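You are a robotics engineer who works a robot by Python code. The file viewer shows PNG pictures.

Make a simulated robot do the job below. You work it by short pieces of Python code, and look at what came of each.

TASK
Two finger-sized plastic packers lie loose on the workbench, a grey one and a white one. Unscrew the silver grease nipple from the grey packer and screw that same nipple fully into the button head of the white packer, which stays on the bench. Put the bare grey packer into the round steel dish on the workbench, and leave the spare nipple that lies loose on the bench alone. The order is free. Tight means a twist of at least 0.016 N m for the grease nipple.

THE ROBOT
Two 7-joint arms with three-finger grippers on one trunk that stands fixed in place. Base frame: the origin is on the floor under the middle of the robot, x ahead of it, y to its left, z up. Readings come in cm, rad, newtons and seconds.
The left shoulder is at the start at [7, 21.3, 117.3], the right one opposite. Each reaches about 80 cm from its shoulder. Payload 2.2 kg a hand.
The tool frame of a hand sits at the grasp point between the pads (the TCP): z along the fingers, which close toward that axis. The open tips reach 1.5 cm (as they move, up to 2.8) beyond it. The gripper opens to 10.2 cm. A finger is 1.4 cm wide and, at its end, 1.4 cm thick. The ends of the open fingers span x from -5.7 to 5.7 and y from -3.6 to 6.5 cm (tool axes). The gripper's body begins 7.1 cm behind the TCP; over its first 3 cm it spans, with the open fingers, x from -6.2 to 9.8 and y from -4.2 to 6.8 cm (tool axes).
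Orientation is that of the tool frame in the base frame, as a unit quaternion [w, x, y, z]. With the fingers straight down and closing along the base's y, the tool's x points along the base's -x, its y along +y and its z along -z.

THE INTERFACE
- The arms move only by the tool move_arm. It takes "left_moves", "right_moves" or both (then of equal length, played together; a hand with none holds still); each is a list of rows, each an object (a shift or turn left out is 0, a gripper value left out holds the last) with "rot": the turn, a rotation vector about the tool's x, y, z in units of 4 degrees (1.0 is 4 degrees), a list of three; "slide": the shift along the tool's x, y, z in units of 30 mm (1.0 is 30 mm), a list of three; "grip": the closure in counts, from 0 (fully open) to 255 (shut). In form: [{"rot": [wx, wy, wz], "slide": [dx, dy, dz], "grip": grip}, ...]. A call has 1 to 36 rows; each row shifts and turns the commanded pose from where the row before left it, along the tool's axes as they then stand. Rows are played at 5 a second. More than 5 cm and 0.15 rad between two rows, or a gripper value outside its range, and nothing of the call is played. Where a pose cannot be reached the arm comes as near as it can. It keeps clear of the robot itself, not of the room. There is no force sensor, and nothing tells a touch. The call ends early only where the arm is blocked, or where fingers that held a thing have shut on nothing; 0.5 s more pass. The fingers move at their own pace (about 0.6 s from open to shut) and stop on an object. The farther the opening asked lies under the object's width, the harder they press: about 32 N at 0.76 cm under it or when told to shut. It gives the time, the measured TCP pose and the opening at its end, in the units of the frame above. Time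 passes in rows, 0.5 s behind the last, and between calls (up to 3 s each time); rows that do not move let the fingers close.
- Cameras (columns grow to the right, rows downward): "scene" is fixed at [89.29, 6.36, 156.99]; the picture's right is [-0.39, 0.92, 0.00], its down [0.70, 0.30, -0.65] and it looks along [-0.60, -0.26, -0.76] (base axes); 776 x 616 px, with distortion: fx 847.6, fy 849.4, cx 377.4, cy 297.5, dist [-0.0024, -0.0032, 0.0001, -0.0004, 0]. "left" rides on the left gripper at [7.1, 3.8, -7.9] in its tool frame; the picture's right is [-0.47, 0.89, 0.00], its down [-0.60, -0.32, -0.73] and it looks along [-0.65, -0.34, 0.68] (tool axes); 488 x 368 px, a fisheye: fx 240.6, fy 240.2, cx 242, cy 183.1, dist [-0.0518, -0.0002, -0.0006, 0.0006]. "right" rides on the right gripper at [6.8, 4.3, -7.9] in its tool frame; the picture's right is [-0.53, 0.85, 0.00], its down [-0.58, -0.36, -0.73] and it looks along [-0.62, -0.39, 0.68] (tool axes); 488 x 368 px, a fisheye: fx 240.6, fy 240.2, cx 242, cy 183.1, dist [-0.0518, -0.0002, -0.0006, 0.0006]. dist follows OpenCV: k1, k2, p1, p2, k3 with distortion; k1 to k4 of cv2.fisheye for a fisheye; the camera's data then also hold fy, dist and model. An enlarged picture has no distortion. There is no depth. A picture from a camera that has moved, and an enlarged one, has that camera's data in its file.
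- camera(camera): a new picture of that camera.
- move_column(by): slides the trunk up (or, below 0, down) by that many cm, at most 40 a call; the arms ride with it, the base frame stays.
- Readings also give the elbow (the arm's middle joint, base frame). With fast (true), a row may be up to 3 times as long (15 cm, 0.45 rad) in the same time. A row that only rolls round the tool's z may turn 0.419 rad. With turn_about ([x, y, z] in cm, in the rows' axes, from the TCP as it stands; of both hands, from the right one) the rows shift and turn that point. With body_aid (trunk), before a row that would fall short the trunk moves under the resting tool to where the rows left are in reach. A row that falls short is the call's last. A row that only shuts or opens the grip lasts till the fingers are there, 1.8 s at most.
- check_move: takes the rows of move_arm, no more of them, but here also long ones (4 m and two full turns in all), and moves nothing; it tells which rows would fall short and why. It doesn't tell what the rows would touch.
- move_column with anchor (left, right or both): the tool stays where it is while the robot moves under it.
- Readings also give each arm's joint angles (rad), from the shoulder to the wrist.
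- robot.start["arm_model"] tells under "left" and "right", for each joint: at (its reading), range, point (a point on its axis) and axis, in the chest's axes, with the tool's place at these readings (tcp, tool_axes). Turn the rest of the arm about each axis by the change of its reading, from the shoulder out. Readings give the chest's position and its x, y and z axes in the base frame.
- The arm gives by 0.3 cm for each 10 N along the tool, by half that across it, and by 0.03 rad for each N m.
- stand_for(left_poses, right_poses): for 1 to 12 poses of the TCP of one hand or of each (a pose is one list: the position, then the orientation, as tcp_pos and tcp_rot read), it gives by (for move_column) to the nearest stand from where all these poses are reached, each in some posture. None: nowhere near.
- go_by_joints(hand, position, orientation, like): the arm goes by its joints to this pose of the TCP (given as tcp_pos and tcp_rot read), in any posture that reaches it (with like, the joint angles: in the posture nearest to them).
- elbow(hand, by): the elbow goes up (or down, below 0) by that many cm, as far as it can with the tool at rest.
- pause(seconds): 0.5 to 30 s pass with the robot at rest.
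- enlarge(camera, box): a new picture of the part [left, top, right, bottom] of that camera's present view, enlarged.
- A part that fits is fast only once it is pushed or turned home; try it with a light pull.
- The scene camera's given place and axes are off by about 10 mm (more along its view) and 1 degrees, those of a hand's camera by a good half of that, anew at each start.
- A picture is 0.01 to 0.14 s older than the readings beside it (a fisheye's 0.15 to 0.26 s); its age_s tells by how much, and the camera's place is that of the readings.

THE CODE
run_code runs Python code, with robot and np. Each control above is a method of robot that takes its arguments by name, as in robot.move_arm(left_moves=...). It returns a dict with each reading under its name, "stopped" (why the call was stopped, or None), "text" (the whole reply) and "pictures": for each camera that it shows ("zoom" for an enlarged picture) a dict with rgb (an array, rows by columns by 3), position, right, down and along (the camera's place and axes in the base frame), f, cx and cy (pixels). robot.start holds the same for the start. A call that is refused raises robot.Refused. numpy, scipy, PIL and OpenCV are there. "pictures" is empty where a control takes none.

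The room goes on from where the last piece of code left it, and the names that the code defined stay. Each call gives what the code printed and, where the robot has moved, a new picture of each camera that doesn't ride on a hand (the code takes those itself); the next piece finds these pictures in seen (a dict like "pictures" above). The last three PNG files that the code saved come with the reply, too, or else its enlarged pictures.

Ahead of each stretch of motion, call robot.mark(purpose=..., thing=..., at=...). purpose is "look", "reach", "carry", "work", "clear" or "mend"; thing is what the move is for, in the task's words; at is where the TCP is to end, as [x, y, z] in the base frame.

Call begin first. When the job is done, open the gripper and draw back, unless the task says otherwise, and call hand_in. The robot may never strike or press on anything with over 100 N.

Request:
begin()

```text
The code runs in /workdir/runs/start0.
t: 0.0
left_tcp_pos: [40.53, 8.3, 103.95]
left_tcp_rot: [0.001, 0.001, 1.0, 0.0]
left_finger_gap: 9.98
left_joint angles: [1.567, 0.548, -1.295, 1.977, -1.464, 1.822, -1.7]
left_elbow: [34.05, 34.42, 117.72]
right_tcp_pos: [24.89, -52.2, 103.01]
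right_tcp_rot: [0.0, 0.0, 1.0, 0.0]
right_finger_gap: 9.95
right_joint angles: [1.773, 0.08, 1.457, 1.99, 1.347, 1.576, 1.059]
right_elbow: [35.9, -26.59, 123.41]
trunk travel left (down, up): [-71.1, 22.9]
chest position: [-0.0, -0.12, 117.37]
chest axes: [[1.0, -0.0002, 0.0], [0.0002, 1.0, 0.0], [0.0, 0.0, 1.0]]
at 0 s; pictures: scene
```

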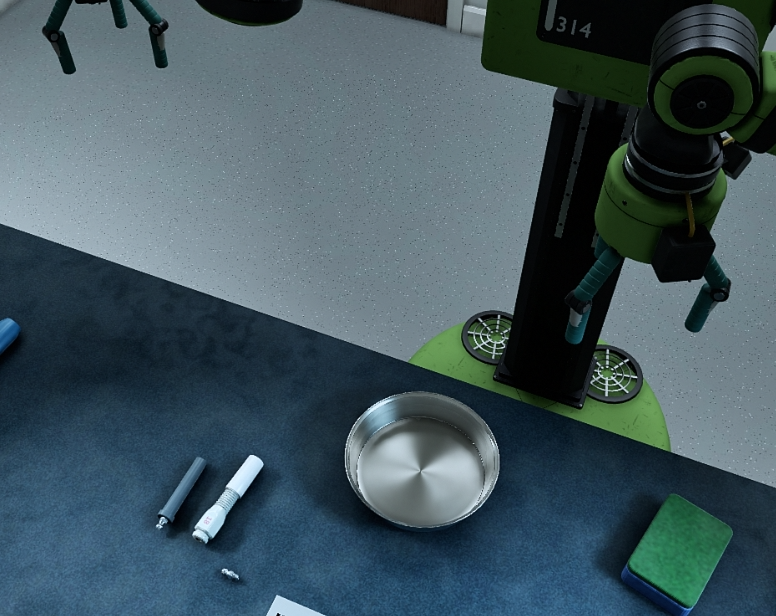

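```python
import json
from PIL import Image
print({k:(v if k not in('pictures','arm_model') else None) for k,v in robot.start.items()})
print(robot.start['arm_model'])
p=robot.start['pictures']['scene']
print({k:v for k,v in p.items() if k!='rgb'})
z=robot.enlarge(camera='scene',box=[140,440,290,590])
print(z['text'])
zp=z['pictures']['zoom']
print({k:v for k,v in zp.items() if k!='rgb'}, zp['rgb'].shape)
Image.fromarray(zp['rgb']).save('z.png')
l=robot.camera(camera='left');r=robot.camera(camera='right')
Image.fromarray(l['pictures']['left']['rgb']).save('l.png')
Image.fromarray(r['pictures']['right']['rgb']).save('r.png')
print({k:v for k,v in l['pictures']['left'].items() if k!='rgb'})
```

```text
{'stopped': None, 'text': 't: 0.0\nleft_tcp_pos: [40.53, 8.3, 103.95]\nleft_tcp_rot: [0.001, 0.001, 1.0, 0.0]\nleft_finger_gap: 9.98\nleft_joint angles: [1.567, 0.548, -1.295, 1.977, -1.464, 1.822, -1.7]\nleft_elbow: [34.05, 34.42, 117.72]\nright_tcp_pos: [24.89, -52.2, 103.01]\nright_tcp_rot: [0.0, 0.0, 1.0, 0.0]\nright_finger_gap: 9.95\nright_joint angles: [1.773, 0.08, 1.457, 1.99, 1.347, 1.576, 1.059]\nright_elbow: [35.9, -26.59, 123.41]\ntrunk travel left (down, up): [-71.1, 22.9]\nchest position: [-0.0, -0.12, 117.37]\nchest axes: [[1.0, -0.0002, 0.0], [0.0002, 1.0, 0.0], [0.0, 0.0, 1.0]]', 't': 0.0, 'left_tcp_pos': [40.53, 8.3, 103.95], 'left_tcp_rot': [0.001, 0.001, 1.0, 0.0], 'left_finger_gap': 9.98, 'left_joint angles': [1.567, 0.548, -1.295, 1.977, -1.464, 1.822, -1.7], 'left_elbow': [34.05, 34.42, 117.72], 'right_tcp_pos': [24.89, -52.2, 103.01], 'right_tcp_rot': [0.0, 0.0, 1.0, 0.0], 'right_finger_gap': 9.95, 'right_joint angles': [1.773, 0.08, 1.457, 1.99, 1.347, 1.576, 1.059], 'right_elbow': [35.9, -26.59, 123.41], 'trunk travel left (down, up)': [-71.1, 22.9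], 'chest position': [-0.0, -0.12, 117.37], 'chest axes': [[1.0, -0.0002, 0.0], [0.0002, 1.0, 0.0], [0.0, 0.0, 1.0]], 'pictures': None, 'arm_model': None}
{'left': {'at': [1.56696, 0.54786, -1.29521, 1.97711, -1.46451, 1.82212, -1.6996], 'range': [[-1.15192, 2.96706], [-0.40143, 2.56563], [-2.56563, 2.56563], [0.03491, 2.51327], [-2.86234, 2.86234], [-2.00713, 2.00713], [-3.00197, 3.00197]], 'point': [[7.0, 14.62, 0.0], [7.0, 21.33, 0.0], [14.72, 26.04, -0.03], [34.19, 34.67, 0.68], [38.12, 26.56, 3.2], [40.46, 8.38, 7.92], [40.47, 8.37, 2.42]], 'axis': [[0.0, -1.0, 0.0], [0.0038, 0.0, 1.0], [-0.8537, -0.5208, 0.0032], [0.1381, -0.2323, -0.9628], [-0.1239, 0.9604, -0.2495], [0.9917, 0.1282, 0.001], [-0.0012, 0.0008, 1.0]], 'slides': [False, False, False, False, False, False, False], 'tcp': [40.49, 8.36, -13.43], 'tool_axes': [[-1.0, 0.0002, -0.0012], [0.0002, 1.0, -0.0008], [0.0012, -0.0008, -1.0]]}, 'right': {'at': [1.77291, 0.08046, 1.457, 1.98915, 1.34739, 1.57621, 1.05959], 'range': [[-1.15192, 2.96706], [-0.40143, 2.56563], [-2.56563, 2.56563], [0.03491, 2.51327], [-2.86234, 2.86234], [-2.00713, 2.00713], [-3.00197, 3.00197]], 'point': [[7.0, -14.62, 0.0], [7.0, -21.33, 0.0], [15.84, -22.06, 1.81], [36.16, -26.6, 6.31], [34.25, -35.74, 7.0], [24.99, -52.25, 7.1], [24.99, -52.25, 1.6]], 'axis': [[0.0, -1.0, 0.0], [0.2008, 0.0, -0.9796], [0.9765, -0.0804, 0.2002], [0.1906, -0.1131, -0.9751], [-0.489, -0.8722, 0.0056], [0.8723, -0.489, 0.0], [-0.0001, -0.0001, -1.0]], 'slides': [False, False, False, False, False, False, False], 'tcp': [24.99, -52.25, -14.25], 'tool_axes': [[-1.0, -0.0003, 0.0001], [-0.0003, 1.0, -0.0001], [-0.0001, -0.0001, -1.0]]}}
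{'position': array([ 89.29,   6.36, 156.99]), 'right': array([-0.394 ,  0.9191,  0.    ]), 'down': array([ 0.6985,  0.2994, -0.65  ]), 'along': array([-0.5974, -0.2561, -0.76  ]), 'f': 847.6, 'cx': 377.4, 'cy': 297.5, 'fy': 849.4, 'dist': array([-0.0024, -0.0032,  0.0001, -0.0004,  0.    ]), 'model': 'radial', 'age_s': 0.079}
4.11 times; it has an f, cx and cy of its own
{'position': array([ 89.29,   6.36, 156.99]), 'right': array([-0.394 ,  0.9191,  0.    ]), 'down': array([ 0.6985,  0.2994, -0.65  ]), 'along': array([-0.5974, -0.2561, -0.76  ]), 'f': 3485.3, 'cx': 1055.8, 'cy': -584.8, 'age_s': 0.079} (616, 776, 3)
{'position': array([ 33.35,  11.97, 111.67]), 'right': array([ 4.657e-01,  8.850e-01, -7.000e-04]), 'down': array([ 0.6041, -0.3173,  0.731 ]), 'along': array([ 0.6467, -0.3409, -0.6823]), 'f': 240.6, 'cx': 242.0, 'cy': 183.1, 'fy': 240.2, 'dist': array([-0.0518, -0.0002, -0.0006,  0.0006]), 'model': 'fisheye', 'age_s': 0.175}
at 0 s; pictures: z.png, l.png, r.png
```

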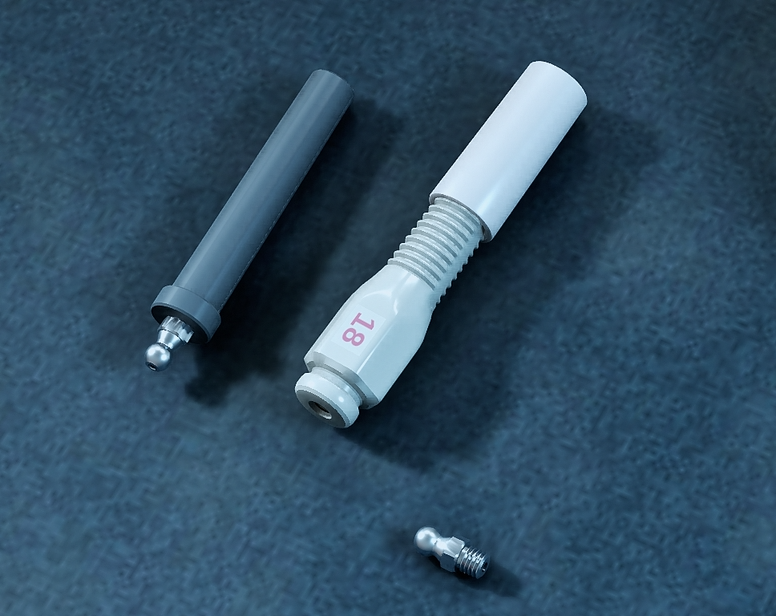

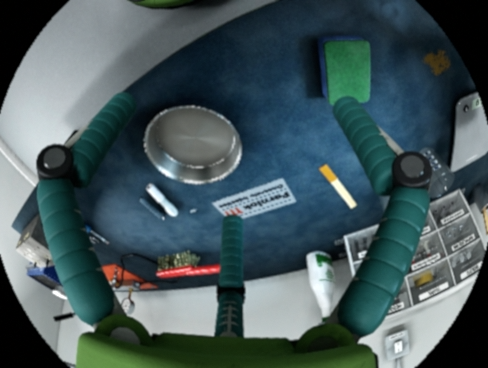

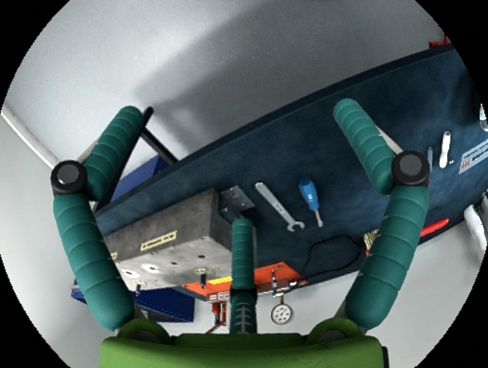

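```python
import cv2
from scipy.spatial.transform import Rotation as Rot
def meta(p): return {k:v for k,v in p.items() if k!='rgb'}
def zoom(cam,box,name=None):
    z=robot.enlarge(camera=cam,box=[int(b) for b in box]); p=z['pictures']['zoom']
    if name: Image.fromarray(p['rgb']).save(name)
    return p
def cam(c,name=None,scale=2):
    p=robot.camera(camera=c)['pictures'][c]
    if name:
        im=Image.fromarray(p['rgb']); 
        if c!='scene': im=im.resize((im.width*scale,im.height*scale),Image.LANCZOS)
        im.save(name)
    return p
def ray(p,u,v):
    f=p['f'];fy=p.get('fy',f)
    K=np.array([[f,0,p['cx']],[0,fy,p['cy']],[0,0,1.]])
    pt=np.array([[[u,v]]],float)
    if p.get('model')=='fisheye':
        x,y=cv2.fisheye.undistortPoints(pt,K,np.array(p['dist'],float))[0,0]
    elif p.get('model')=='radial':
        x,y=cv2.undistortPoints(pt,K,np.array(p['dist'],float))[0,0]
    else: x,y=(u-p['cx'])/f,(v-p['cy'])/fy
    d=np.array(p['along'])+x*np.array(p['right'])+y*np.array(p['down'])
    return np.array(p['position'],float),d/np.linalg.norm(d)
def proj(p,X):
    X=np.atleast_2d(X)-np.array(p['position'])
    c=np.stack([X@p['right'],X@p['down'],X@p['along']],1)
    f=p['f'];fy=p.get('fy',f)
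    K=np.array([[f,0,p['cx']],[0,fy,p['cy']],[0,0,1.]])
    if p.get('model')=='fisheye':
        o=cv2.fisheye.projectPoints(c[:,None,:],np.zeros(3),np.zeros(3),K,np.array(p['dist'],float))[0][:,0]
    elif p.get('model')=='radial':
        o=cv2.projectPoints(c,np.zeros(3),np.zeros(3),K,np.array(p['dist'],float))[0][:,0]
    else: o=np.stack([f*c[:,0]/c[:,2]+p['cx'],fy*c[:,1]/c[:,2]+p['cy']],1)
    return o.squeeze()
def tri(rays):
    A=np.zeros((3,3));b=np.zeros(3)
    for o,d in rays:
        M=np.eye(3)-np.outer(d,d);A+=M;b+=M@o
    X=np.linalg.solve(A,b)
    return X,[round(float(np.linalg.norm(np.cross(X-o,d))),3) for o,d in rays]
def onz(p,u,v,z):
    o,d=ray(p,u,v);return o+d*(z-o[2])/d[2]
np.set_printoptions(precision=3,suppress=True)
zs0=zp
zl0=zoom('left',[125,170,215,238],'zl.png')
zr0=zoom('right',[400,115,480,178],'zr.png')
print(meta(zl0),meta(zr0), zl0['rgb'].shape)
zg=zoom('scene',[540,180,760,360],'zg.png')
```

```text
{'position': array([ 33.35,  11.97, 111.67]), 'right': array([ 0.466,  0.885, -0.001]), 'down': array([ 0.604, -0.317,  0.731]), 'along': array([ 0.647, -0.341, -0.682]), 'f': 1116.8, 'cx': 614.0, 'cy': 133.4, 'age_s': 0.175} {'position': array([ 18.16, -47.99, 111.09]), 'right': array([ 0.535,  0.845, -0.   ]), 'down': array([ 0.577, -0.365,  0.731]), 'along': array([ 0.617, -0.391, -0.683]), 'f': 451.2, 'cx': -359.7, 'cy': 371.1, 'age_s': 0.197} (488, 488, 3)
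at 0 s; pictures: zl.png, zr.png, zg.png
```

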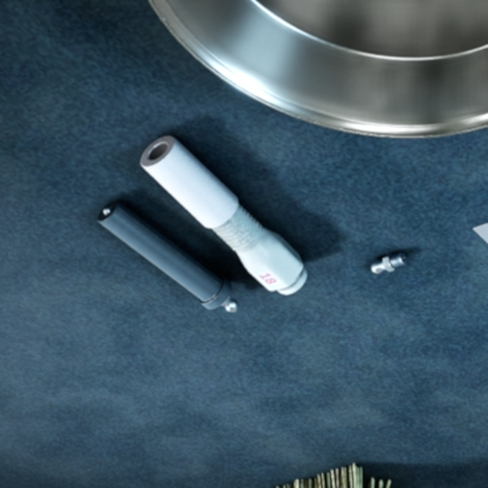

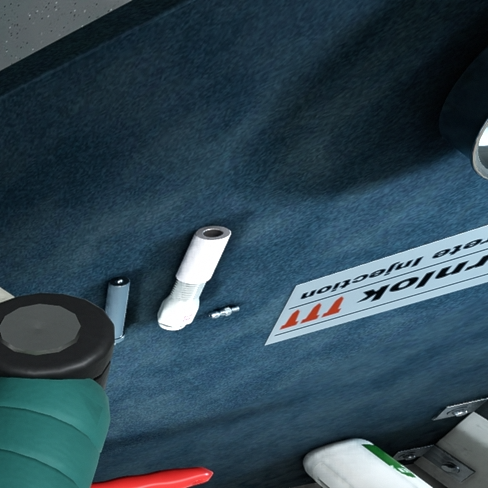

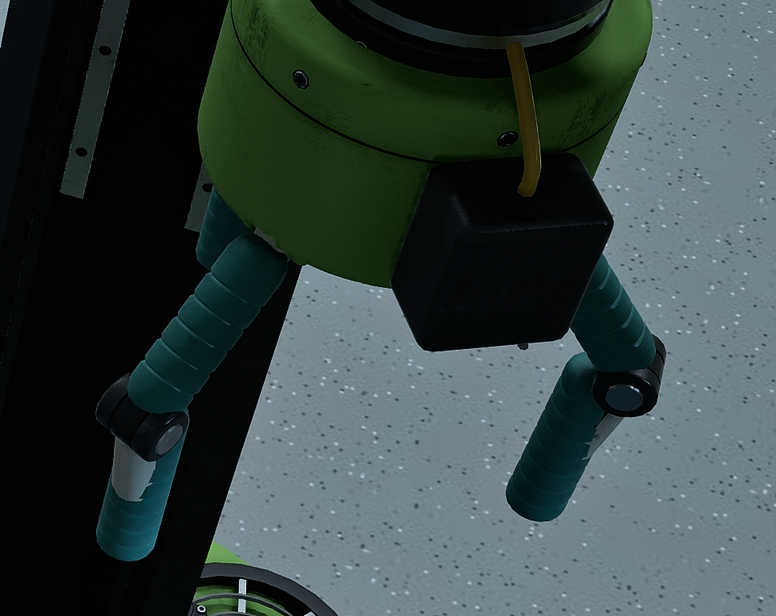

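```python
# spare nipple hex centre
print('spare',tri([ray(zs0,452,553),ray(zl0,387,264),ray(zr0,225,312)]))
print('spare lr',tri([ray(zl0,387,264),ray(zr0,225,312)]))
print('spare sl',tri([ray(zs0,452,553),ray(zl0,387,264)]))
print('spare sr',tri([ray(zs0,452,553),ray(zr0,225,312)]))
print('white tail',tri([ray(zs0,560,85),ray(zl0,157,152),ray(zr0,213,233)]))
print('white tail lr',tri([ray(zl0,157,152),ray(zr0,213,233)]))
print('grey tail',tri([ray(zs0,333,86),ray(zl0,107,212),ray(zr0,119,282)]))
print('grey tail lr',tri([ray(zl0,107,212),ray(zr0,119,282)]))
print('grey ball',tri([ray(zs0,158,356),ray(zl0,231,306)]))
print('18',tri([ray(zs0,358,330),ray(zl0,267,279)]))
a=zoom('scene',[145,495,225,560],'a.png')
b=zoom('scene',[200,550,260,598],'b.png')
c=zoom('left',[135,180,185,225],'c.png')
print(meta(a),meta(b))
```

```text
spare (array([ 66.159, -18.241,  80.468]), [0.635, 0.792, 0.481])
spare lr (array([ 67.009, -18.061,  79.884]), [0.345, 0.345])
spare sl (array([ 65.923, -17.993,  80.478]), [0.663, 0.663])
spare sr (array([ 65.848, -18.686,  80.914]), [0.228, 0.228])
white tail (array([ 54.892, -21.52 ,  80.963]), [0.612, 0.719, 0.4])
white tail lr (array([ 55.457, -21.331,  80.469]), [0.333, 0.333])
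grey tail (array([ 57.   , -26.704,  80.722]), [0.621, 0.743, 0.361])
grey tail lr (array([ 57.584, -26.541,  80.221]), [0.333, 0.333])
grey ball (array([ 64.728, -26.443,  80.936]), [0.717, 0.717])
18 (array([ 62.696, -22.103,  82.039]), [0.683, 0.683])
{'position': array([ 89.29,   6.36, 156.99]), 'right': array([-0.394,  0.919,  0.   ]), 'down': array([ 0.699,  0.299, -0.65 ]), 'along': array([-0.597, -0.256, -0.76 ]), 'f': 8038.2, 'cx': 2212.7, 'cy': -1869.3, 'age_s': 0.079} {'position': array([ 89.29,   6.36, 156.99]), 'right': array([-0.394,  0.919,  0.   ]), 'down': array([ 0.699,  0.299, -0.65 ]), 'along': array([-0.597, -0.256, -0.76 ]), 'f': 10881.0, 'cx': 2280.0, 'cy': -3235.0, 'age_s': 0.079}
at 0 s; pictures: a.png, b.png, c.png
```

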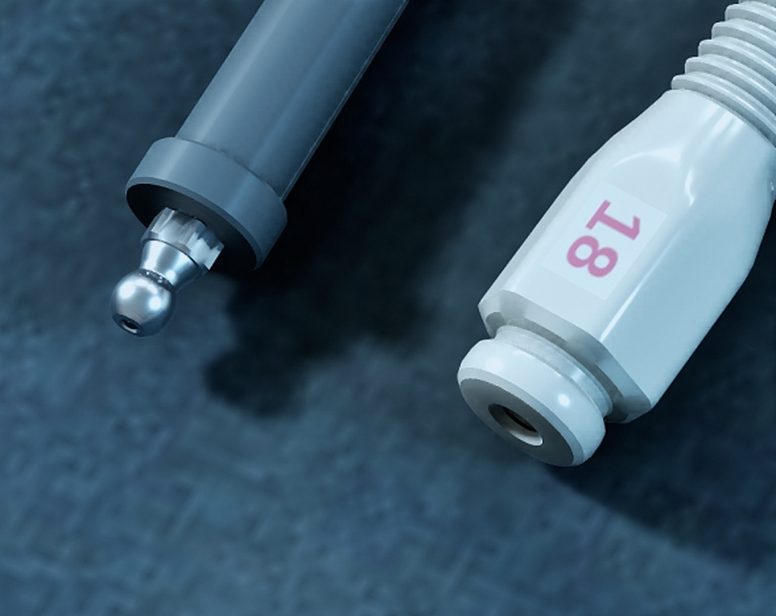

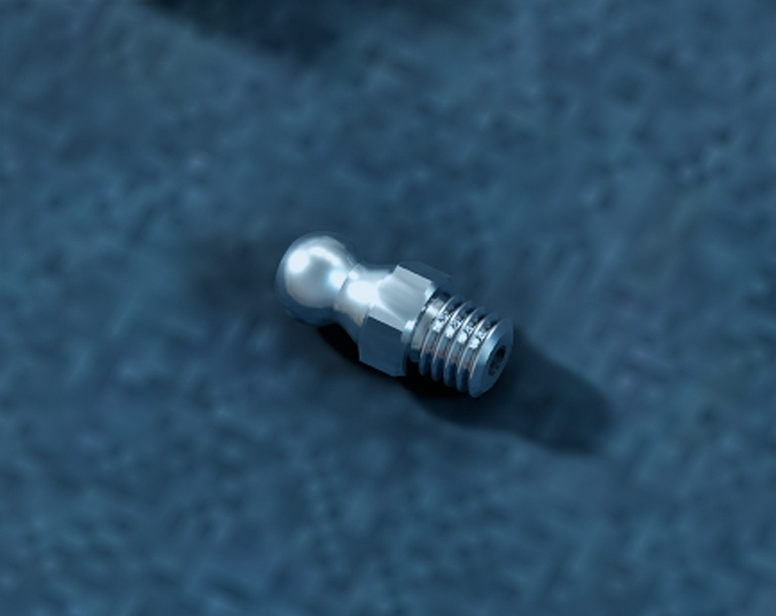

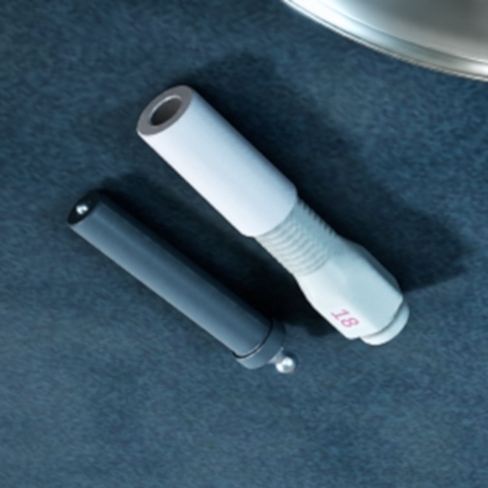

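```python
zs_a=a; zs_b=b; zl_c=c
L0=cam('left','l.png',3); R0=cam('right','r.png',3); S0=cam('scene')
zsr=zoom('scene',[30,0,190,100],'zsr.png')
print(meta(zsr))
```

```text
{'position': array([ 89.29,   6.36, 156.99]), 'right': array([-0.394,  0.919,  0.   ]), 'down': array([ 0.699,  0.299, -0.65 ]), 'along': array([-0.597, -0.256, -0.76 ]), 'f': 4106.5, 'cx': 1683.9, 'cy': 1504.9, 'age_s': 0.079}
at 0 s; pictures: l.png, r.png, zsr.png
```

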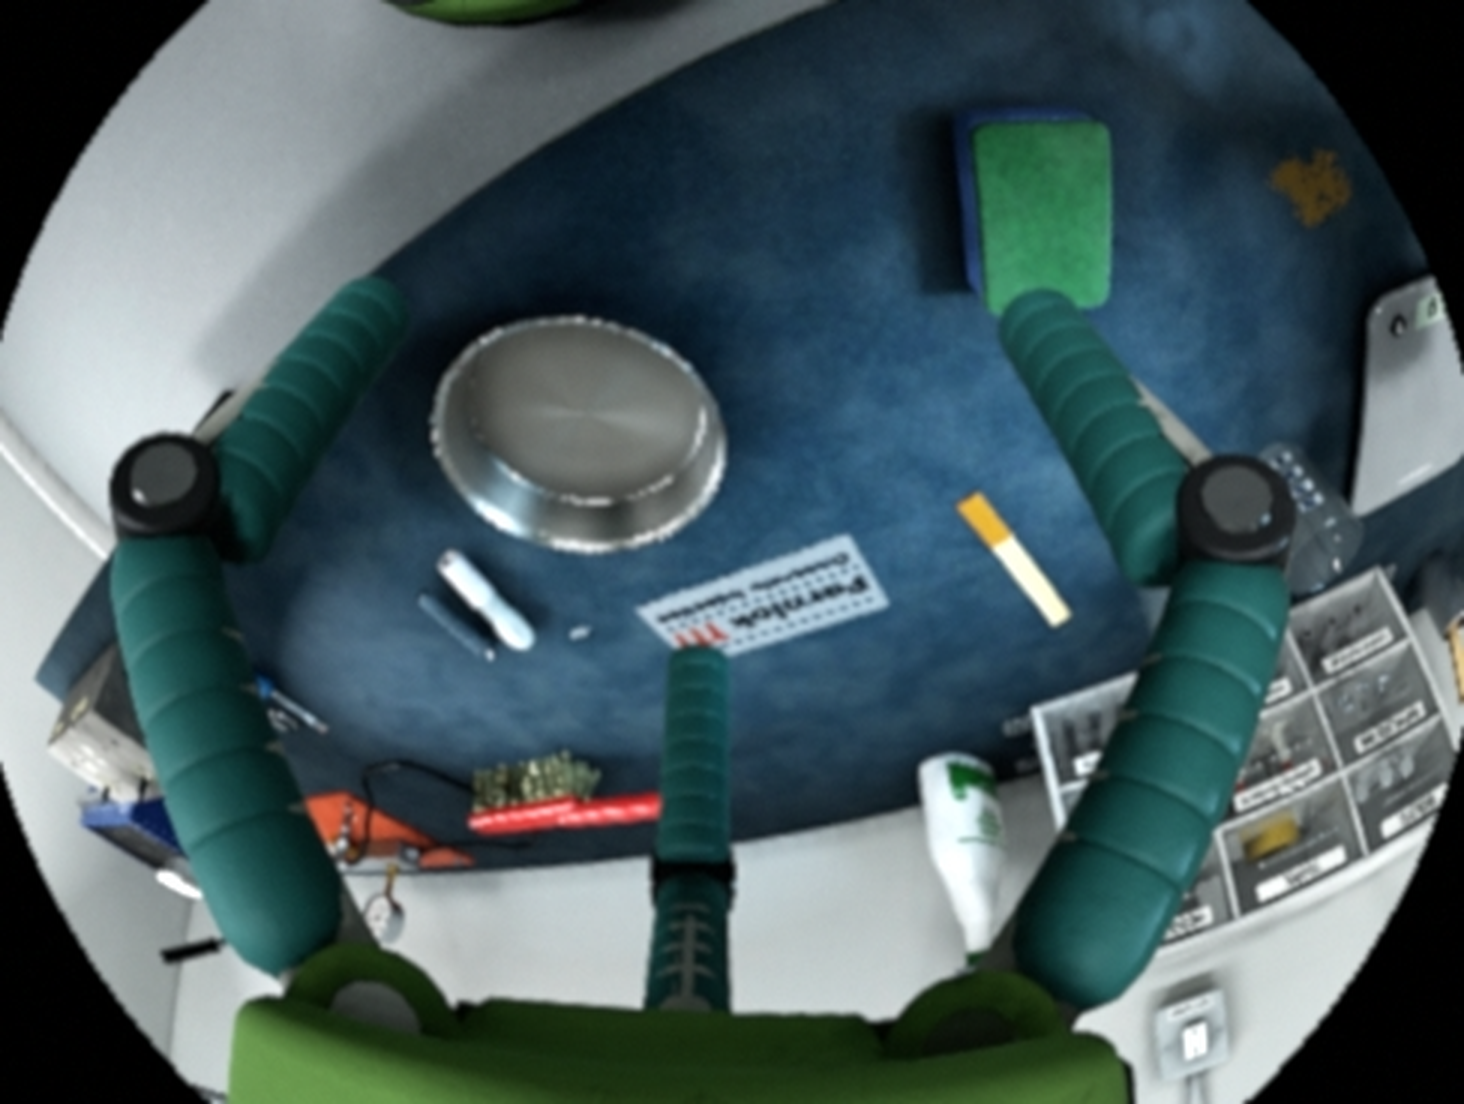

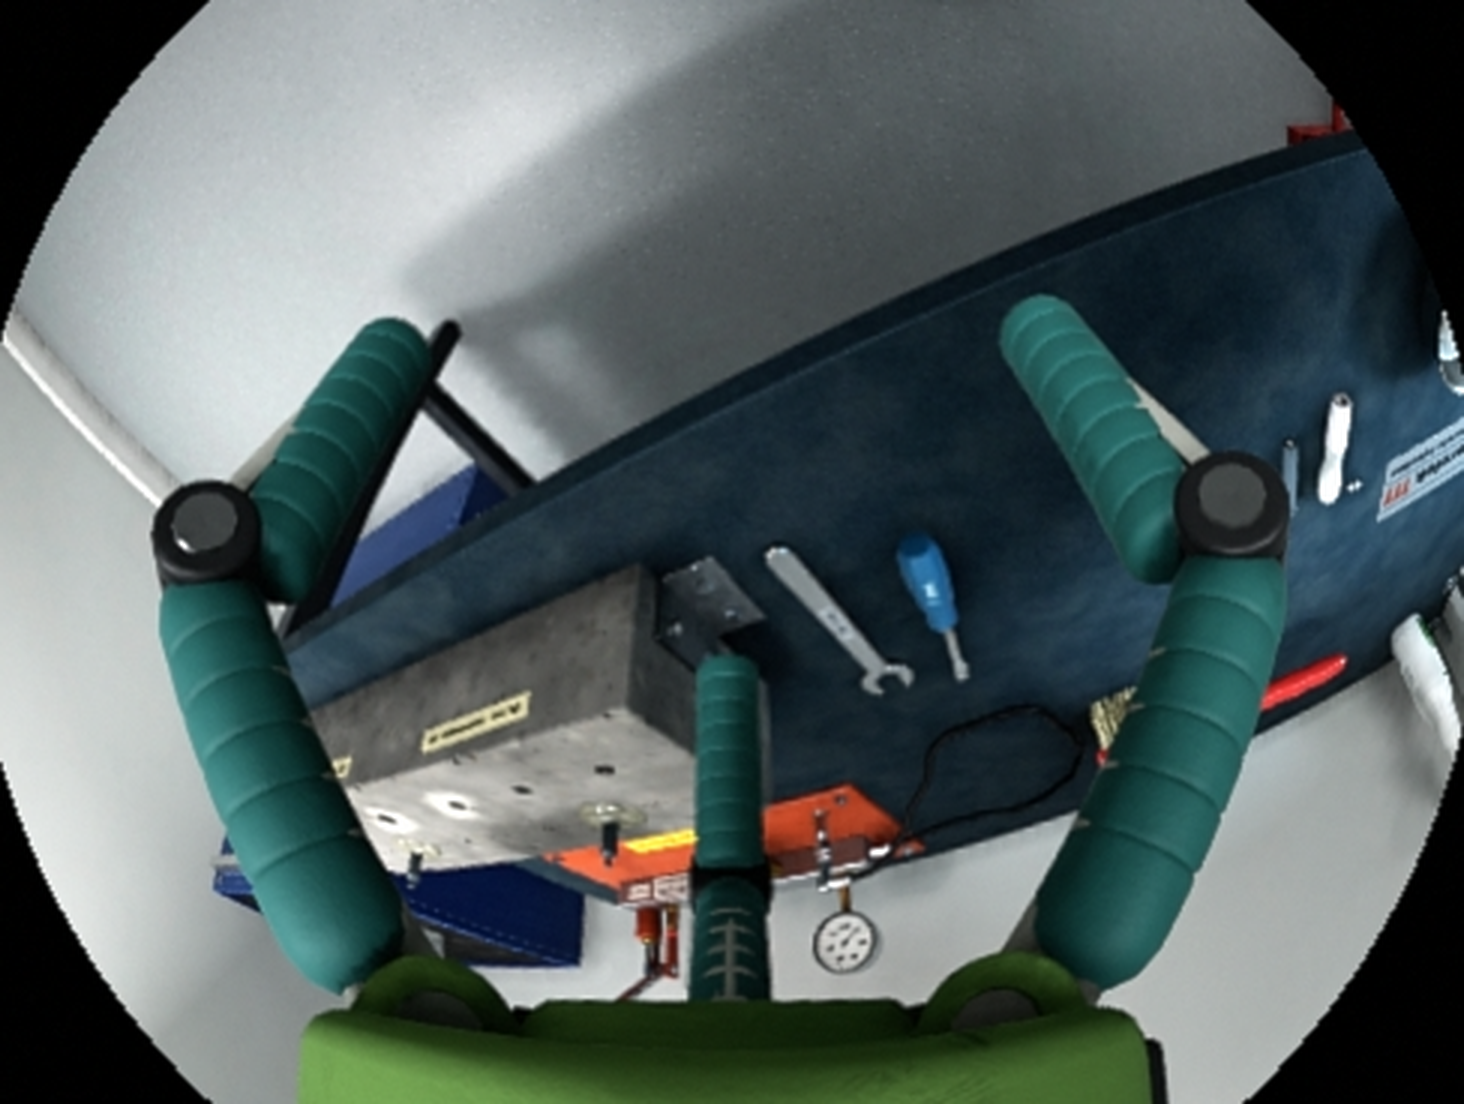

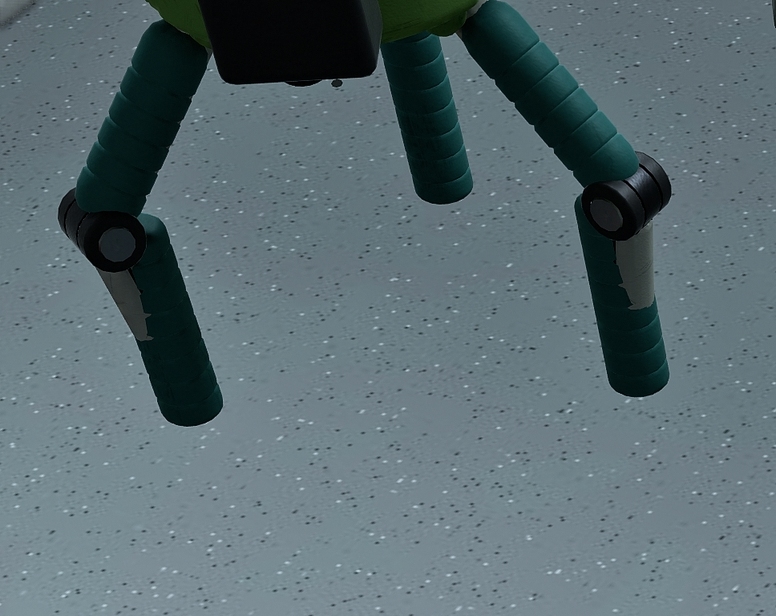

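```python
def q2R(q): return Rot.from_quat([q[1],q[2],q[3],q[0]]).as_matrix()
def R2q(R):
    q=Rot.from_matrix(R).as_quat(); return [float(q[3]),float(q[0]),float(q[1]),float(q[2])]
def orth(M):
    U,_,Vt=np.linalg.svd(M); return U@Vt
def camR(p): return orth(np.stack([p['right'],p['down'],p['along']],1))
st=robot.start
AM=st['arm_model']
Cax=np.array(st['chest axes']).T
MOUNT={}
for h,p in(('left',L0),('right',R0)):
    Rt=orth(Cax@np.array(AM[h]['tool_axes']).T); Rq=q2R(st[h+'_tcp_rot'])
    t=np.array(st[h+'_tcp_pos'])
    for R_ in (Rt,Rq):
        with np.printoptions(precision=4): print(h,R_.T@(p['position']-t),'\n',(R_.T@camR(p)).T)
k={}
k['Ll']=zoom('left',[20,80,150,200]);k['Lr']=zoom('left',[320,85,450,205]);k['Lm']=zoom('left',[172,205,292,325])
k['Rl']=zoom('right',[35,95,160,215]);k['Rr']=zoom('right',[320,85,450,205]);k['Rm']=zoom('right',[182,205,302,325])
for n in k: print(n,k[n]['rgb'].shape,k[n]['f'],k[n]['cx'],k[n]['cy'])
Image.fromarray(np.hstack([k[n]['rgb'] for n in('Ll','Lm','Lr')])).save('a.png')
Image.fromarray(np.hstack([k[n]['rgb'] for n in('Rl','Rm','Rr')])).save('b.png')
```

```text
left [ 7.1722  3.6609 -7.7315] 
 [[-0.4653  0.8851  0.0006]
 [-0.6051 -0.3176 -0.7301]
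 [-0.646  -0.3401  0.6834]]
left [ 7.1719  3.6556 -7.7344] 
 [[-0.4639  0.8859  0.0016]
 [-0.6062 -0.3161 -0.7298]
 [-0.646  -0.3396  0.6836]]
right [ 6.7304  4.2099 -8.0797] 
 [[-0.5349  0.8449  0.0001]
 [-0.5769 -0.3652 -0.7306]
 [-0.6173 -0.3909  0.6828]]
right [ 6.73  4.21 -8.08] 
 [[-0.5348  0.8449  0.0002]
 [-0.577  -0.3651 -0.7306]
 [-0.6172 -0.3909  0.6828]]
Ll (488, 488, 3) 373.7 639.7 371.8
Lr (488, 488, 3) 443.9 -150.9 364.8
Lm (488, 488, 3) 780.2 285.2 -71.7
Rl (488, 488, 3) 475.0 658.4 337.6
Rr (488, 488, 3) 443.9 -150.9 364.8
Rm (488, 488, 3) 790.4 243.8 -72.7
at 0 s; pictures: a.png, b.png
```

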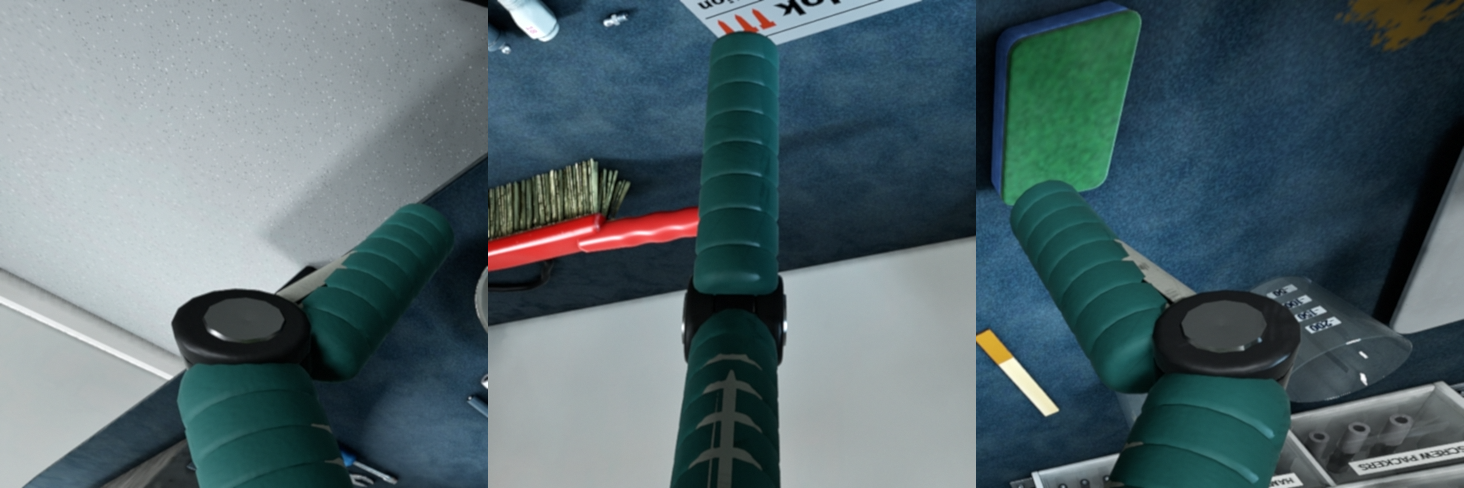

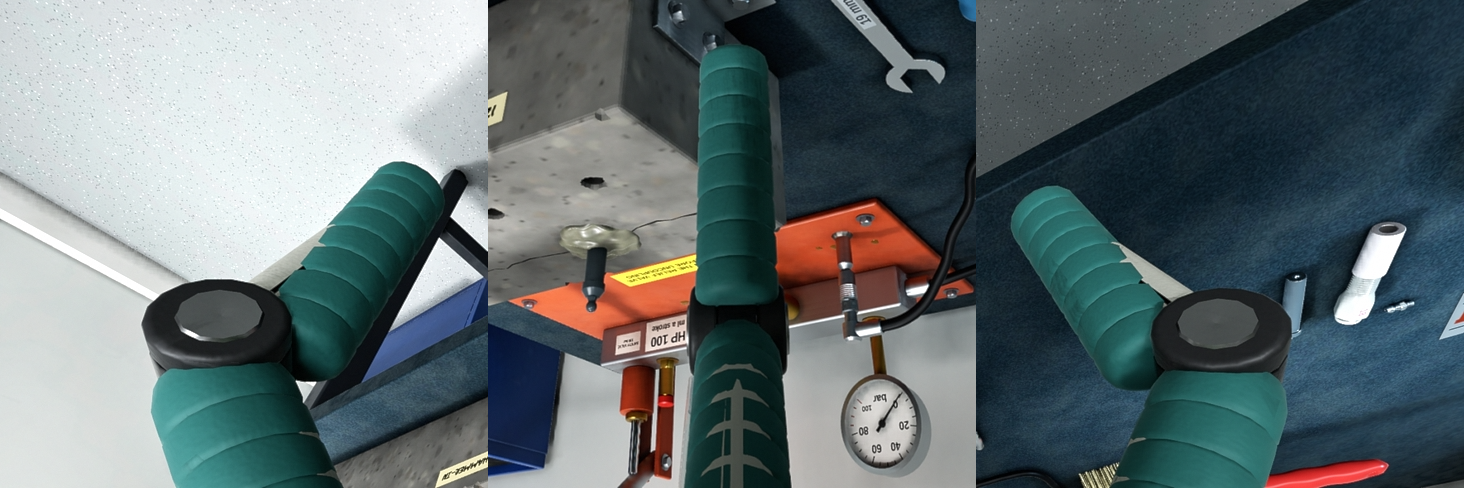

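```python
from scipy.optimize import least_squares
from scipy import ndimage as ndi
def mountR(az):
    az=np.radians(az); c,s=np.cos(az),np.sin(az); sp,cp=0.6829,0.7305
    return orth(np.array([[-s,c,0],[-c*sp,-s*sp,-cp],[-c*cp,-s*cp,sp]]).T)
MOUNT={'left':(np.array([7.12,3.75,-7.9]),mountR(27.75)),'right':(np.array([6.80,4.30,-7.9]),mountR(32.34))}
def cdir(p,uv):
    uv=np.atleast_2d(np.array(uv,float))
    if p.get('model'):
        d=np.array([camR(p).T@ray(p,*x)[1] for x in uv]); return d
    d=np.stack([(uv[:,0]-p['cx'])/p['f'],(uv[:,1]-p['cy'])/p['f'],np.ones(len(uv))],1)
    return d/np.linalg.norm(d,axis=1,keepdims=True)
def teal(rgb):
    a=cv2.GaussianBlur(rgb.astype(np.float32),(0,0),0.8)+2
    r,g,b=a[...,0],a[...,1],a[...,2]
    return (g/b>0.90)&(r/g<0.72)
def tealS(rgb):
    a=cv2.GaussianBlur(rgb.astype(np.float32),(0,0),0.6)+2
    r,g,b=a[...,0],a[...,1],a[...,2]
    return (g/b>0.75)&(r/g<0.74)&(g/b<1.15)
FA=np.radians([90,210,330])
def fing_sdf(P,r0,zt,i,rad=0.7,fil=0.2):
    c=np.array([np.cos(FA[i]),np.sin(FA[i])])*r0
    a=np.linalg.norm(P[...,:2]-c,axis=-1)-(rad-fil); b=P[...,2]-(zt-fil)
    return np.minimum(np.maximum(a,b),0)+np.hypot(np.maximum(a,0),np.maximum(b,0))-fil
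def ray_fing(o,D,r0,zt,i,rad=0.7,fil=0.2):
    c=np.array([np.cos(FA[i]),np.sin(FA[i])])*r0
    t0=((c-o[:2])@D[:,:2].T)/(D[:,:2]**2).sum(1)
    lo,hi=t0-3,t0+3
    for _ in range(30):
        m1=lo+(hi-lo)*.382;m2=lo+(hi-lo)*.618
        f1=fing_sdf(o+D*m1[:,None],r0,zt,i,rad,fil);f2=fing_sdf(o+D*m2[:,None],r0,zt,i,rad,fil)
        s=f1<f2; hi=np.where(s,m2,hi); lo=np.where(s,lo,m1)
    P=o+D*((lo+hi)/2)[:,None]
    return fing_sdf(P,r0,zt,i,rad,fil),P
def contour_pts(mask):
    m=ndi.binary_opening(mask,iterations=2); m=ndi.binary_fill_holes(ndi.binary_closing(m,iterations=2))
    lab,n=ndi.label(m); sz=ndi.sum(m,lab,range(1,n+1)); m=np.isin(lab,1+np.where(sz>1500)[0])
    g=cv2.resize(cv2.GaussianBlur(m.astype(np.float32),(0,0),1),None,fx=4,fy=4,interpolation=cv2.INTER_LINEAR)>0.5
    cs,_=cv2.findContours(g.astype(np.uint8),cv2.RETR_EXTERNAL,cv2.CHAIN_APPROX_NONE)
    P=np.vstack([c[::12,0] for c in cs]).astype(float); return (P+0.5)/4-0.5
SIL={}
ims=[]
for n,i in(('Ll',2),('Lm',1),('Lr',0),('Rl',2),('Rm',1),('Rr',0)):
    h='left' if n[0]=='L' else 'right'; p=k[n]
    uv=contour_pts(teal(p['rgb'])); D=cdir(p,uv)
    s,P=ray_fing(MOUNT[h][0],D@MOUNT[h][1].T,5.75,1.5,i)
    outer=np.linalg.norm(P[:,:2],axis=1)>5.9
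    ok=(abs(s)<0.6)&(P[:,2]>-2.2)&~(outer&(P[:,2]<-0.2))&(uv.min(1)>5)&(uv.max(1)<482)
    SIL[n]=(h,i,D[ok],uv[ok])
    im=p['rgb'].copy()
    for u,v in uv[ok]: cv2.circle(im,(int(round(u)),int(round(v))),1,(255,0,0),-1)
    ims.append(im)
Image.fromarray(np.vstack([np.hstack(ims[:3]),np.hstack(ims[3:])])).save('a.png')
```

```text
at 0 s; pictures: a.png
```

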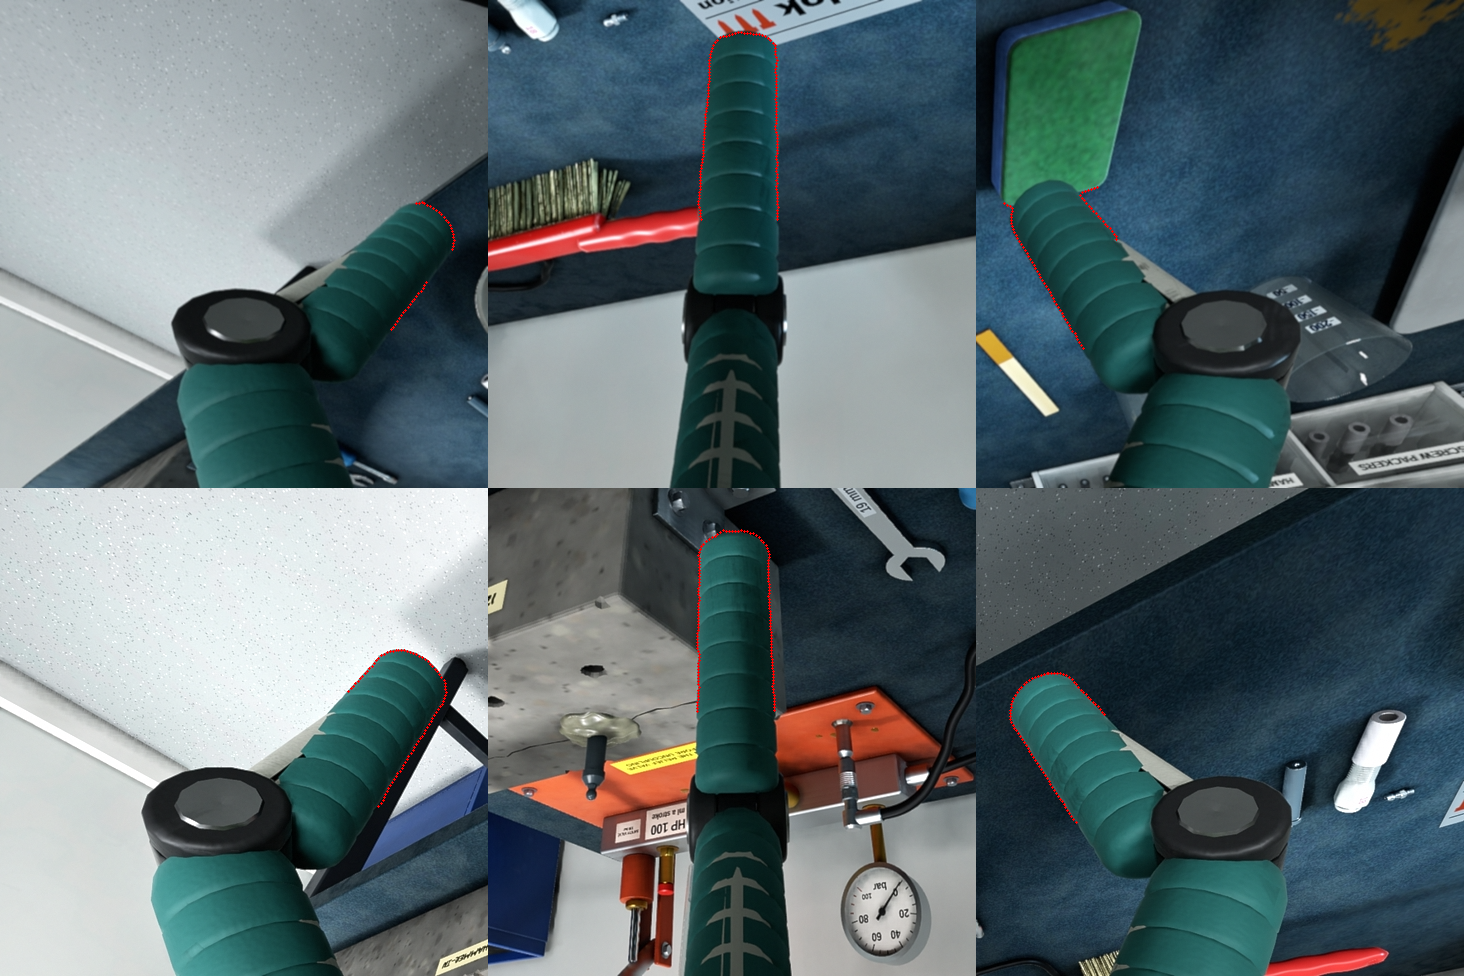

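```python
def bench_patch(p,c,size,res,z):
    n=int(size/res); g=(np.arange(n)-(n-1)/2)*res
    X=np.stack([c[0]+g[:,None]+0*g[None],c[1]+g[None]+0*g[:,None],np.full((n,n),z)],-1).reshape(-1,3)
    uv=proj(p,X).reshape(n,n,2).astype(np.float32)
    return cv2.remap(p['rgb'],uv[...,0],uv[...,1],cv2.INTER_LINEAR)
def zoom_at(c,base,X,half,name=None):
    uv=proj(base,np.array(X,float)); W,H=(776,616) if c=='scene' else (488,368)
    hx=half*(776/616 if c=='scene' else 1)
    u=np.clip(uv[0],hx,W-hx); v=np.clip(uv[1],half,H-half)
    return zoom(c,[round(u-hx),round(v-half),round(u+hx),round(v+half)],name)
def hp(im,s1,s2):
    g=np.log(im.astype(np.float32).sum(2)+10); h=cv2.GaussianBlur(g,(0,0),s1)-cv2.GaussianBlur(g,(0,0),s2)
    s=np.median(abs(h))*3+1e-6; return np.clip(h,-s,s)
def match(pa,pb,c,z,size=10,tm=5,res=0.05):
    A=hp(bench_patch(pa,c,size,res,z),2,12);B=hp(bench_patch(pb,c,size,res,z),2,12)
    m=int((size-tm)/2/res); T=A[m:-m,m:-m]
    r=cv2.matchTemplate(B,T,cv2.TM_CCOEFF_NORMED); i,j=np.unravel_index(r.argmax(),r.shape)
    di=dj=0
    if 0<i<r.shape[0]-1 and 0<j<r.shape[1]-1:
        di=.5*(r[i-1,j]-r[i+1,j])/(r[i-1,j]-2*r[i,j]+r[i+1,j]); dj=.5*(r[i,j-1]-r[i,j+1])/(r[i,j-1]-2*r[i,j]+r[i,j+1])
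    off=np.array([i+di-m,j+dj-m,0])*res; X=np.array([c[0],c[1],z])
    return r.max(),off,cdir(pa,proj(pa,X))[0],cdir(pb,proj(pb,X+off))[0]
BM=[]
bases={'scene':S0,'left':L0,'right':R0}
pts=[(47,-40),(47,-32),(47,-23),(54,-33),(61,-33),(57,-40),(67,-32),(65,-39),(60,-15.5),(60,-7),(59,1),(51,4),(44,4),(44,12),(44,19),(57,6),(69,-25)]
for c in pts:
    X=np.array([*c,79.8]); zz={}
    for n,bp in bases.items():
        uv=proj(bp,X); W,H=(776,616) if n=='scene' else (488,368)
        if 15<uv[0]<W-15 and 15<uv[1]<H-15 and (n=='scene' or np.linalg.norm(X-bp['position'])<64):
            half=np.clip(6.5*bp['f']/np.linalg.norm(X-bp['position']),31,100)
            zz[n]=zoom_at(n,bp,X,half)
    for h in('left','right'):
        if h in zz and 'scene' in zz:
            sc,off,da,db=match(zz['scene'],zz[h],c,79.8)
            print(c,h,round(float(sc),2),off[:2])
            BM.append((sc,('scene',meta(S0),da),(h,meta(bases[h]),db),off))
```

```text
(47, -40) left 0.37 [-0.33  1.22]
(47, -40) right 0.25 [-1.4  2.5]
(47, -32) left 0.55 [0.745 1.425]
(47, -32) right 0.64 [1.437 0.923]
(47, -23) left 0.86 [0.746 1.298]
(47, -23) right 0.82 [1.451 0.773]
(54, -33) left 0.85 [0.791 1.519]
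(54, -33) right 0.27 [1.47  0.905]
(61, -33) left 0.91 [0.739 1.579]
(61, -33) right 0.33 [-1.556  1.233]
(57, -40) right 0.18 [ 1.116 -0.589]
(67, -32) left 0.8 [0.728 1.619]
(67, -32) right 0.21 [-2.5 -1.6]
(65, -39) right 0.21 [-1.25  2.5 ]
(60, -15.5) left 0.47 [0.763 1.287]
(60, -15.5) right 0.83 [1.478 0.455]
(60, -7) left 0.23 [-1.95 -2.5 ]
(59, 1) left 0.33 [0.714 1.199]
(51, 4) left 0.91 [0.647 1.124]
(44, 4) left 0.8 [0.585 1.078]
(44, 12) left 0.92 [0.534 1.084]
(44, 19) left 0.47 [2.5 1.7]
(57, 6) left 0.27 [-1.762  1.939]
(69, -25) left 0.61 [0.711 1.508]
(69, -25) right 0.19 [-2.5 -0.3]
at 0 s; pictures: 060_zoom.png, 061_zoom.png, 062_zoom.png
```

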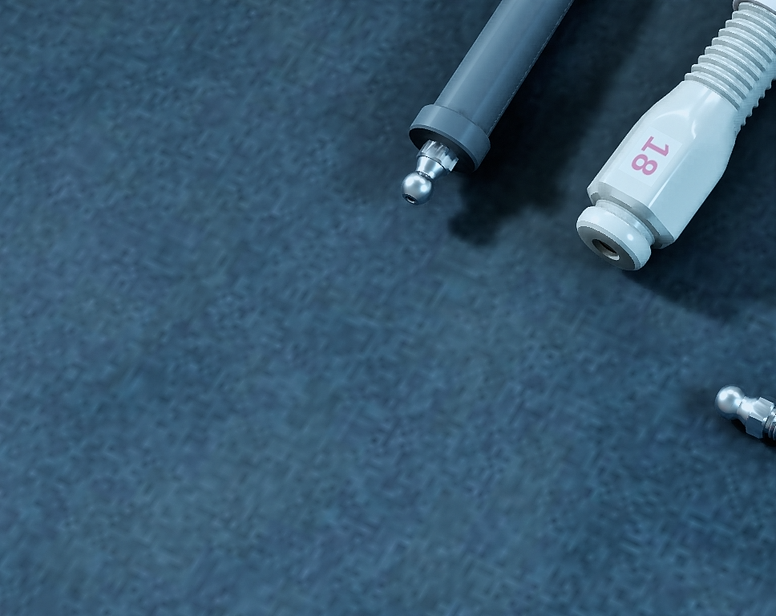

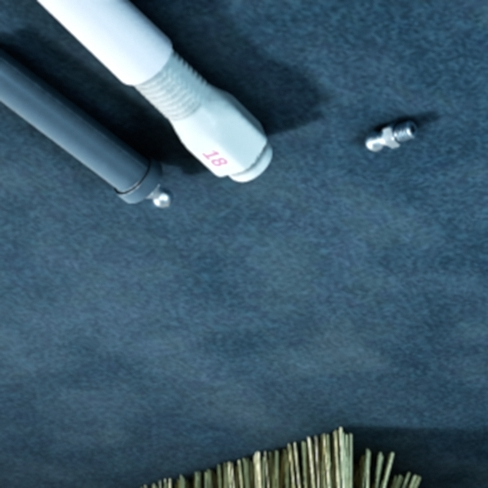

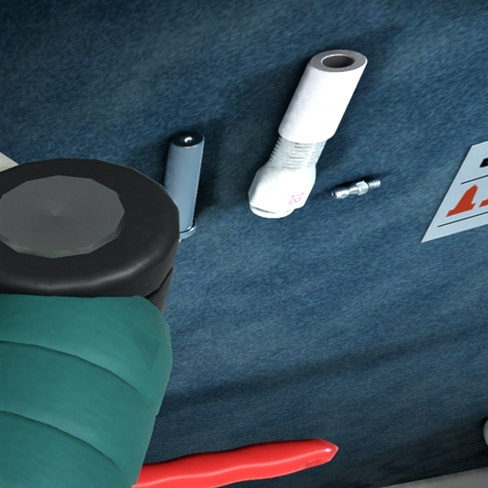

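```python
BM=[b for b in BM if b[0]>0.45 and abs(b[3][0])<2]
# scene silhouettes
TP0={'left':(np.array([40.49,8.28,103.88]),orth(Cax@np.array(AM['left']['tool_axes']).T)),'right':(np.array([24.95,-52.25,103.08]),orth(Cax@np.array(AM['right']['tool_axes']).T))}
DISC=[('left','left',k['Ll'],(244.3,318.8),2,1),('left','left',k['Lr'],(246,324.7),0,-1),('right','right',k['Rl'],(218.5,314.7),2,1),('right','right',k['Rr'],(240.5,321.7),0,-1),
 ('scene','left',zg,(625,399),0,1),('scene','left',zg,(169,440),1,-1),('scene','right',zsr,(116,244),1,-1),('scene','right',zsr,(605,216),0,1)]
CAL={c:np.zeros(6) for c in('scene','left','right')}
def cpose(c,m,cal=None):
    d=(cal or CAL)[c]; R=camR(m); return np.array(m['position'])+R@d[:3],R@Rot.from_rotvec(d[3:]).as_matrix()
def mpose(c,cal=None):
    d=(cal or CAL)[c]; t,R=MOUNT[c]; return t+R@d[:3],R@Rot.from_rotvec(d[3:]).as_matrix()
SSIL=[]
def unpack(x):
    return {'scene':x[0:6],'left':x[6:12],'right':x[12:18]},x[18],x[19:26],{'left':x[26:29],'right':x[29:32]}
def resid(x,verbose=False):
    cal,zb,(r0,zt,rad,fil,rk,tk,zk),dt=unpack(x); out={}
    out['prior']=np.r_[cal['scene']/[1,1,1.5,.017,.017,.017],cal['left']/[.5,.5,.7,.01,.01,.01],cal['right']/[.5,.5,.7,.01,.01,.01],(r0-5.76)/.04,(zt-1.52)/.05,(rad-.7)/.02,(fil-.2)/.1,dt['left']/.06,dt['right']/.06]
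    r=[]
    for n,(h,i,D,uv) in SIL.items():
        o,R=mpose(h,cal); r.append(ray_fing(o,D@R.T,r0,zt,i,rad,fil)[0]/0.04)
    out['sil']=np.concatenate(r); r=[np.zeros(0)]
    for h,i,D in SSIL:
        o,R=cpose('scene',S0,cal); t,Rt=TP0[h]; r.append(ray_fing(Rt.T@(o-t-dt[h]),D@R.T@Rt,r0,zt,i,rad,fil)[0]/0.06)
    out['ssil']=np.concatenate(r); r=[]
    for c,h,p,uv,i,s in DISC:
        a=FA[i]; X=np.array([rk*np.cos(a)-s*tk*np.sin(a),rk*np.sin(a)+s*tk*np.cos(a),zk])
        if c=='scene': o,R=cpose(c,p,cal); X=TP0[h][0]+dt[h]+TP0[h][1]@X
        else: o,R=mpose(c,cal)
        r.append(np.cross(X-o,R@cdir(p,uv)[0])/0.02)
    out['disc']=np.concatenate(r); r=[]
    for sc,A,B,_ in BM:
        P=[]
        for c,m,d in(A,B):
            o,R=cpose(c,m,cal); o=o+dt.get(c,0); d=R@d; P.append(o+d*(zb-o[2])/d[2])
        r.append((P[0]-P[1])[:2]/0.04)
    out['bench']=np.concatenate(r)
    if verbose: print({n:round(float(np.sqrt(np.mean(v**2))),2) for n,v in out.items() if len(v)})
    return np.concatenate(list(out.values()))
x0=np.r_[np.zeros(18),79.8,5.76,1.5,.7,.2,6.6,.9,-3,np.zeros(6)]
sol=least_squares(resid,x0,loss='soft_l1',x_scale='jac'); resid(sol.x,True); print(unpack(sol.x))
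cal,zb,fg,dt=unpack(sol.x); ims=[]
for h,p in(('left',zg),('right',zsr)):
    uv=contour_pts(tealS(p['rgb'])); D=cdir(p,uv); o,R=cpose('scene',S0,cal); t,Rt=TP0[h]; im=p['rgb'].copy()
    for i in range(3):
        s,P=ray_fing(Rt.T@(o-t-dt[h]),D@R.T@Rt,fg[0],fg[1],i)
        ok=(abs(s)<0.2)&(P[:,2]>-0.6); SSIL.append((h,i,D[ok]))
        for u,v in uv[ok]: cv2.circle(im,(int(round(u)),int(round(v))),1,(255,0,0),-1)
    ims.append(im)
Image.fromarray(np.hstack(ims)).save('a.png')
sol=least_squares(resid,sol.x,loss='soft_l1',x_scale='jac'); resid(sol.x,True); print(unpack(sol.x))
print(np.sqrt(np.diag(np.linalg.inv(sol.jac.T@sol.jac))))
```

```text
{'prior': 0.93, 'sil': 0.74, 'disc': 0.73, 'bench': 0.52}
({'scene': array([ 0.201,  1.89 , -0.121,  0.009,  0.007, -0.001]), 'left': array([ 0.57 ,  0.147,  0.63 , -0.001, -0.012,  0.002]), 'right': array([-0.062,  0.024,  0.122,  0.011,  0.016, -0.002])}, np.float64(80.0044315472379), array([ 5.858,  1.518,  0.688,  0.131,  6.531,  0.883, -3.504]), {'left': array([ 0.01 , -0.023,  0.104]), 'right': array([-0.012,  0.021, -0.091])})
{'prior': 0.86, 'sil': 0.74, 'ssil': 0.58, 'disc': 0.9, 'bench': 0.85}
({'scene': array([ 0.044,  1.919, -0.114,  0.009,  0.008,  0.001]), 'left': array([ 0.59 ,  0.127,  0.735, -0.001, -0.014,  0.002]), 'right': array([-0.062,  0.   ,  0.23 ,  0.01 ,  0.016, -0.001])}, np.float64(79.96768672687422), array([ 5.807,  1.517,  0.685,  0.125,  6.508,  0.845, -3.425]), {'left': array([ 0.058, -0.038,  0.073]), 'right': array([-0.065,  0.037, -0.066])})
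[0.11  0.154 0.178 0.002 0.001 0.001 0.014 0.047 0.048 0.001 0.001 0.001
 0.015 0.05  0.048 0.001 0.001 0.001 0.113 0.012 0.05  0.002 0.054 0.016
 0.019 0.062 0.078 0.076 0.086 0.08  0.075 0.084]
at 0 s; pictures: a.png
```

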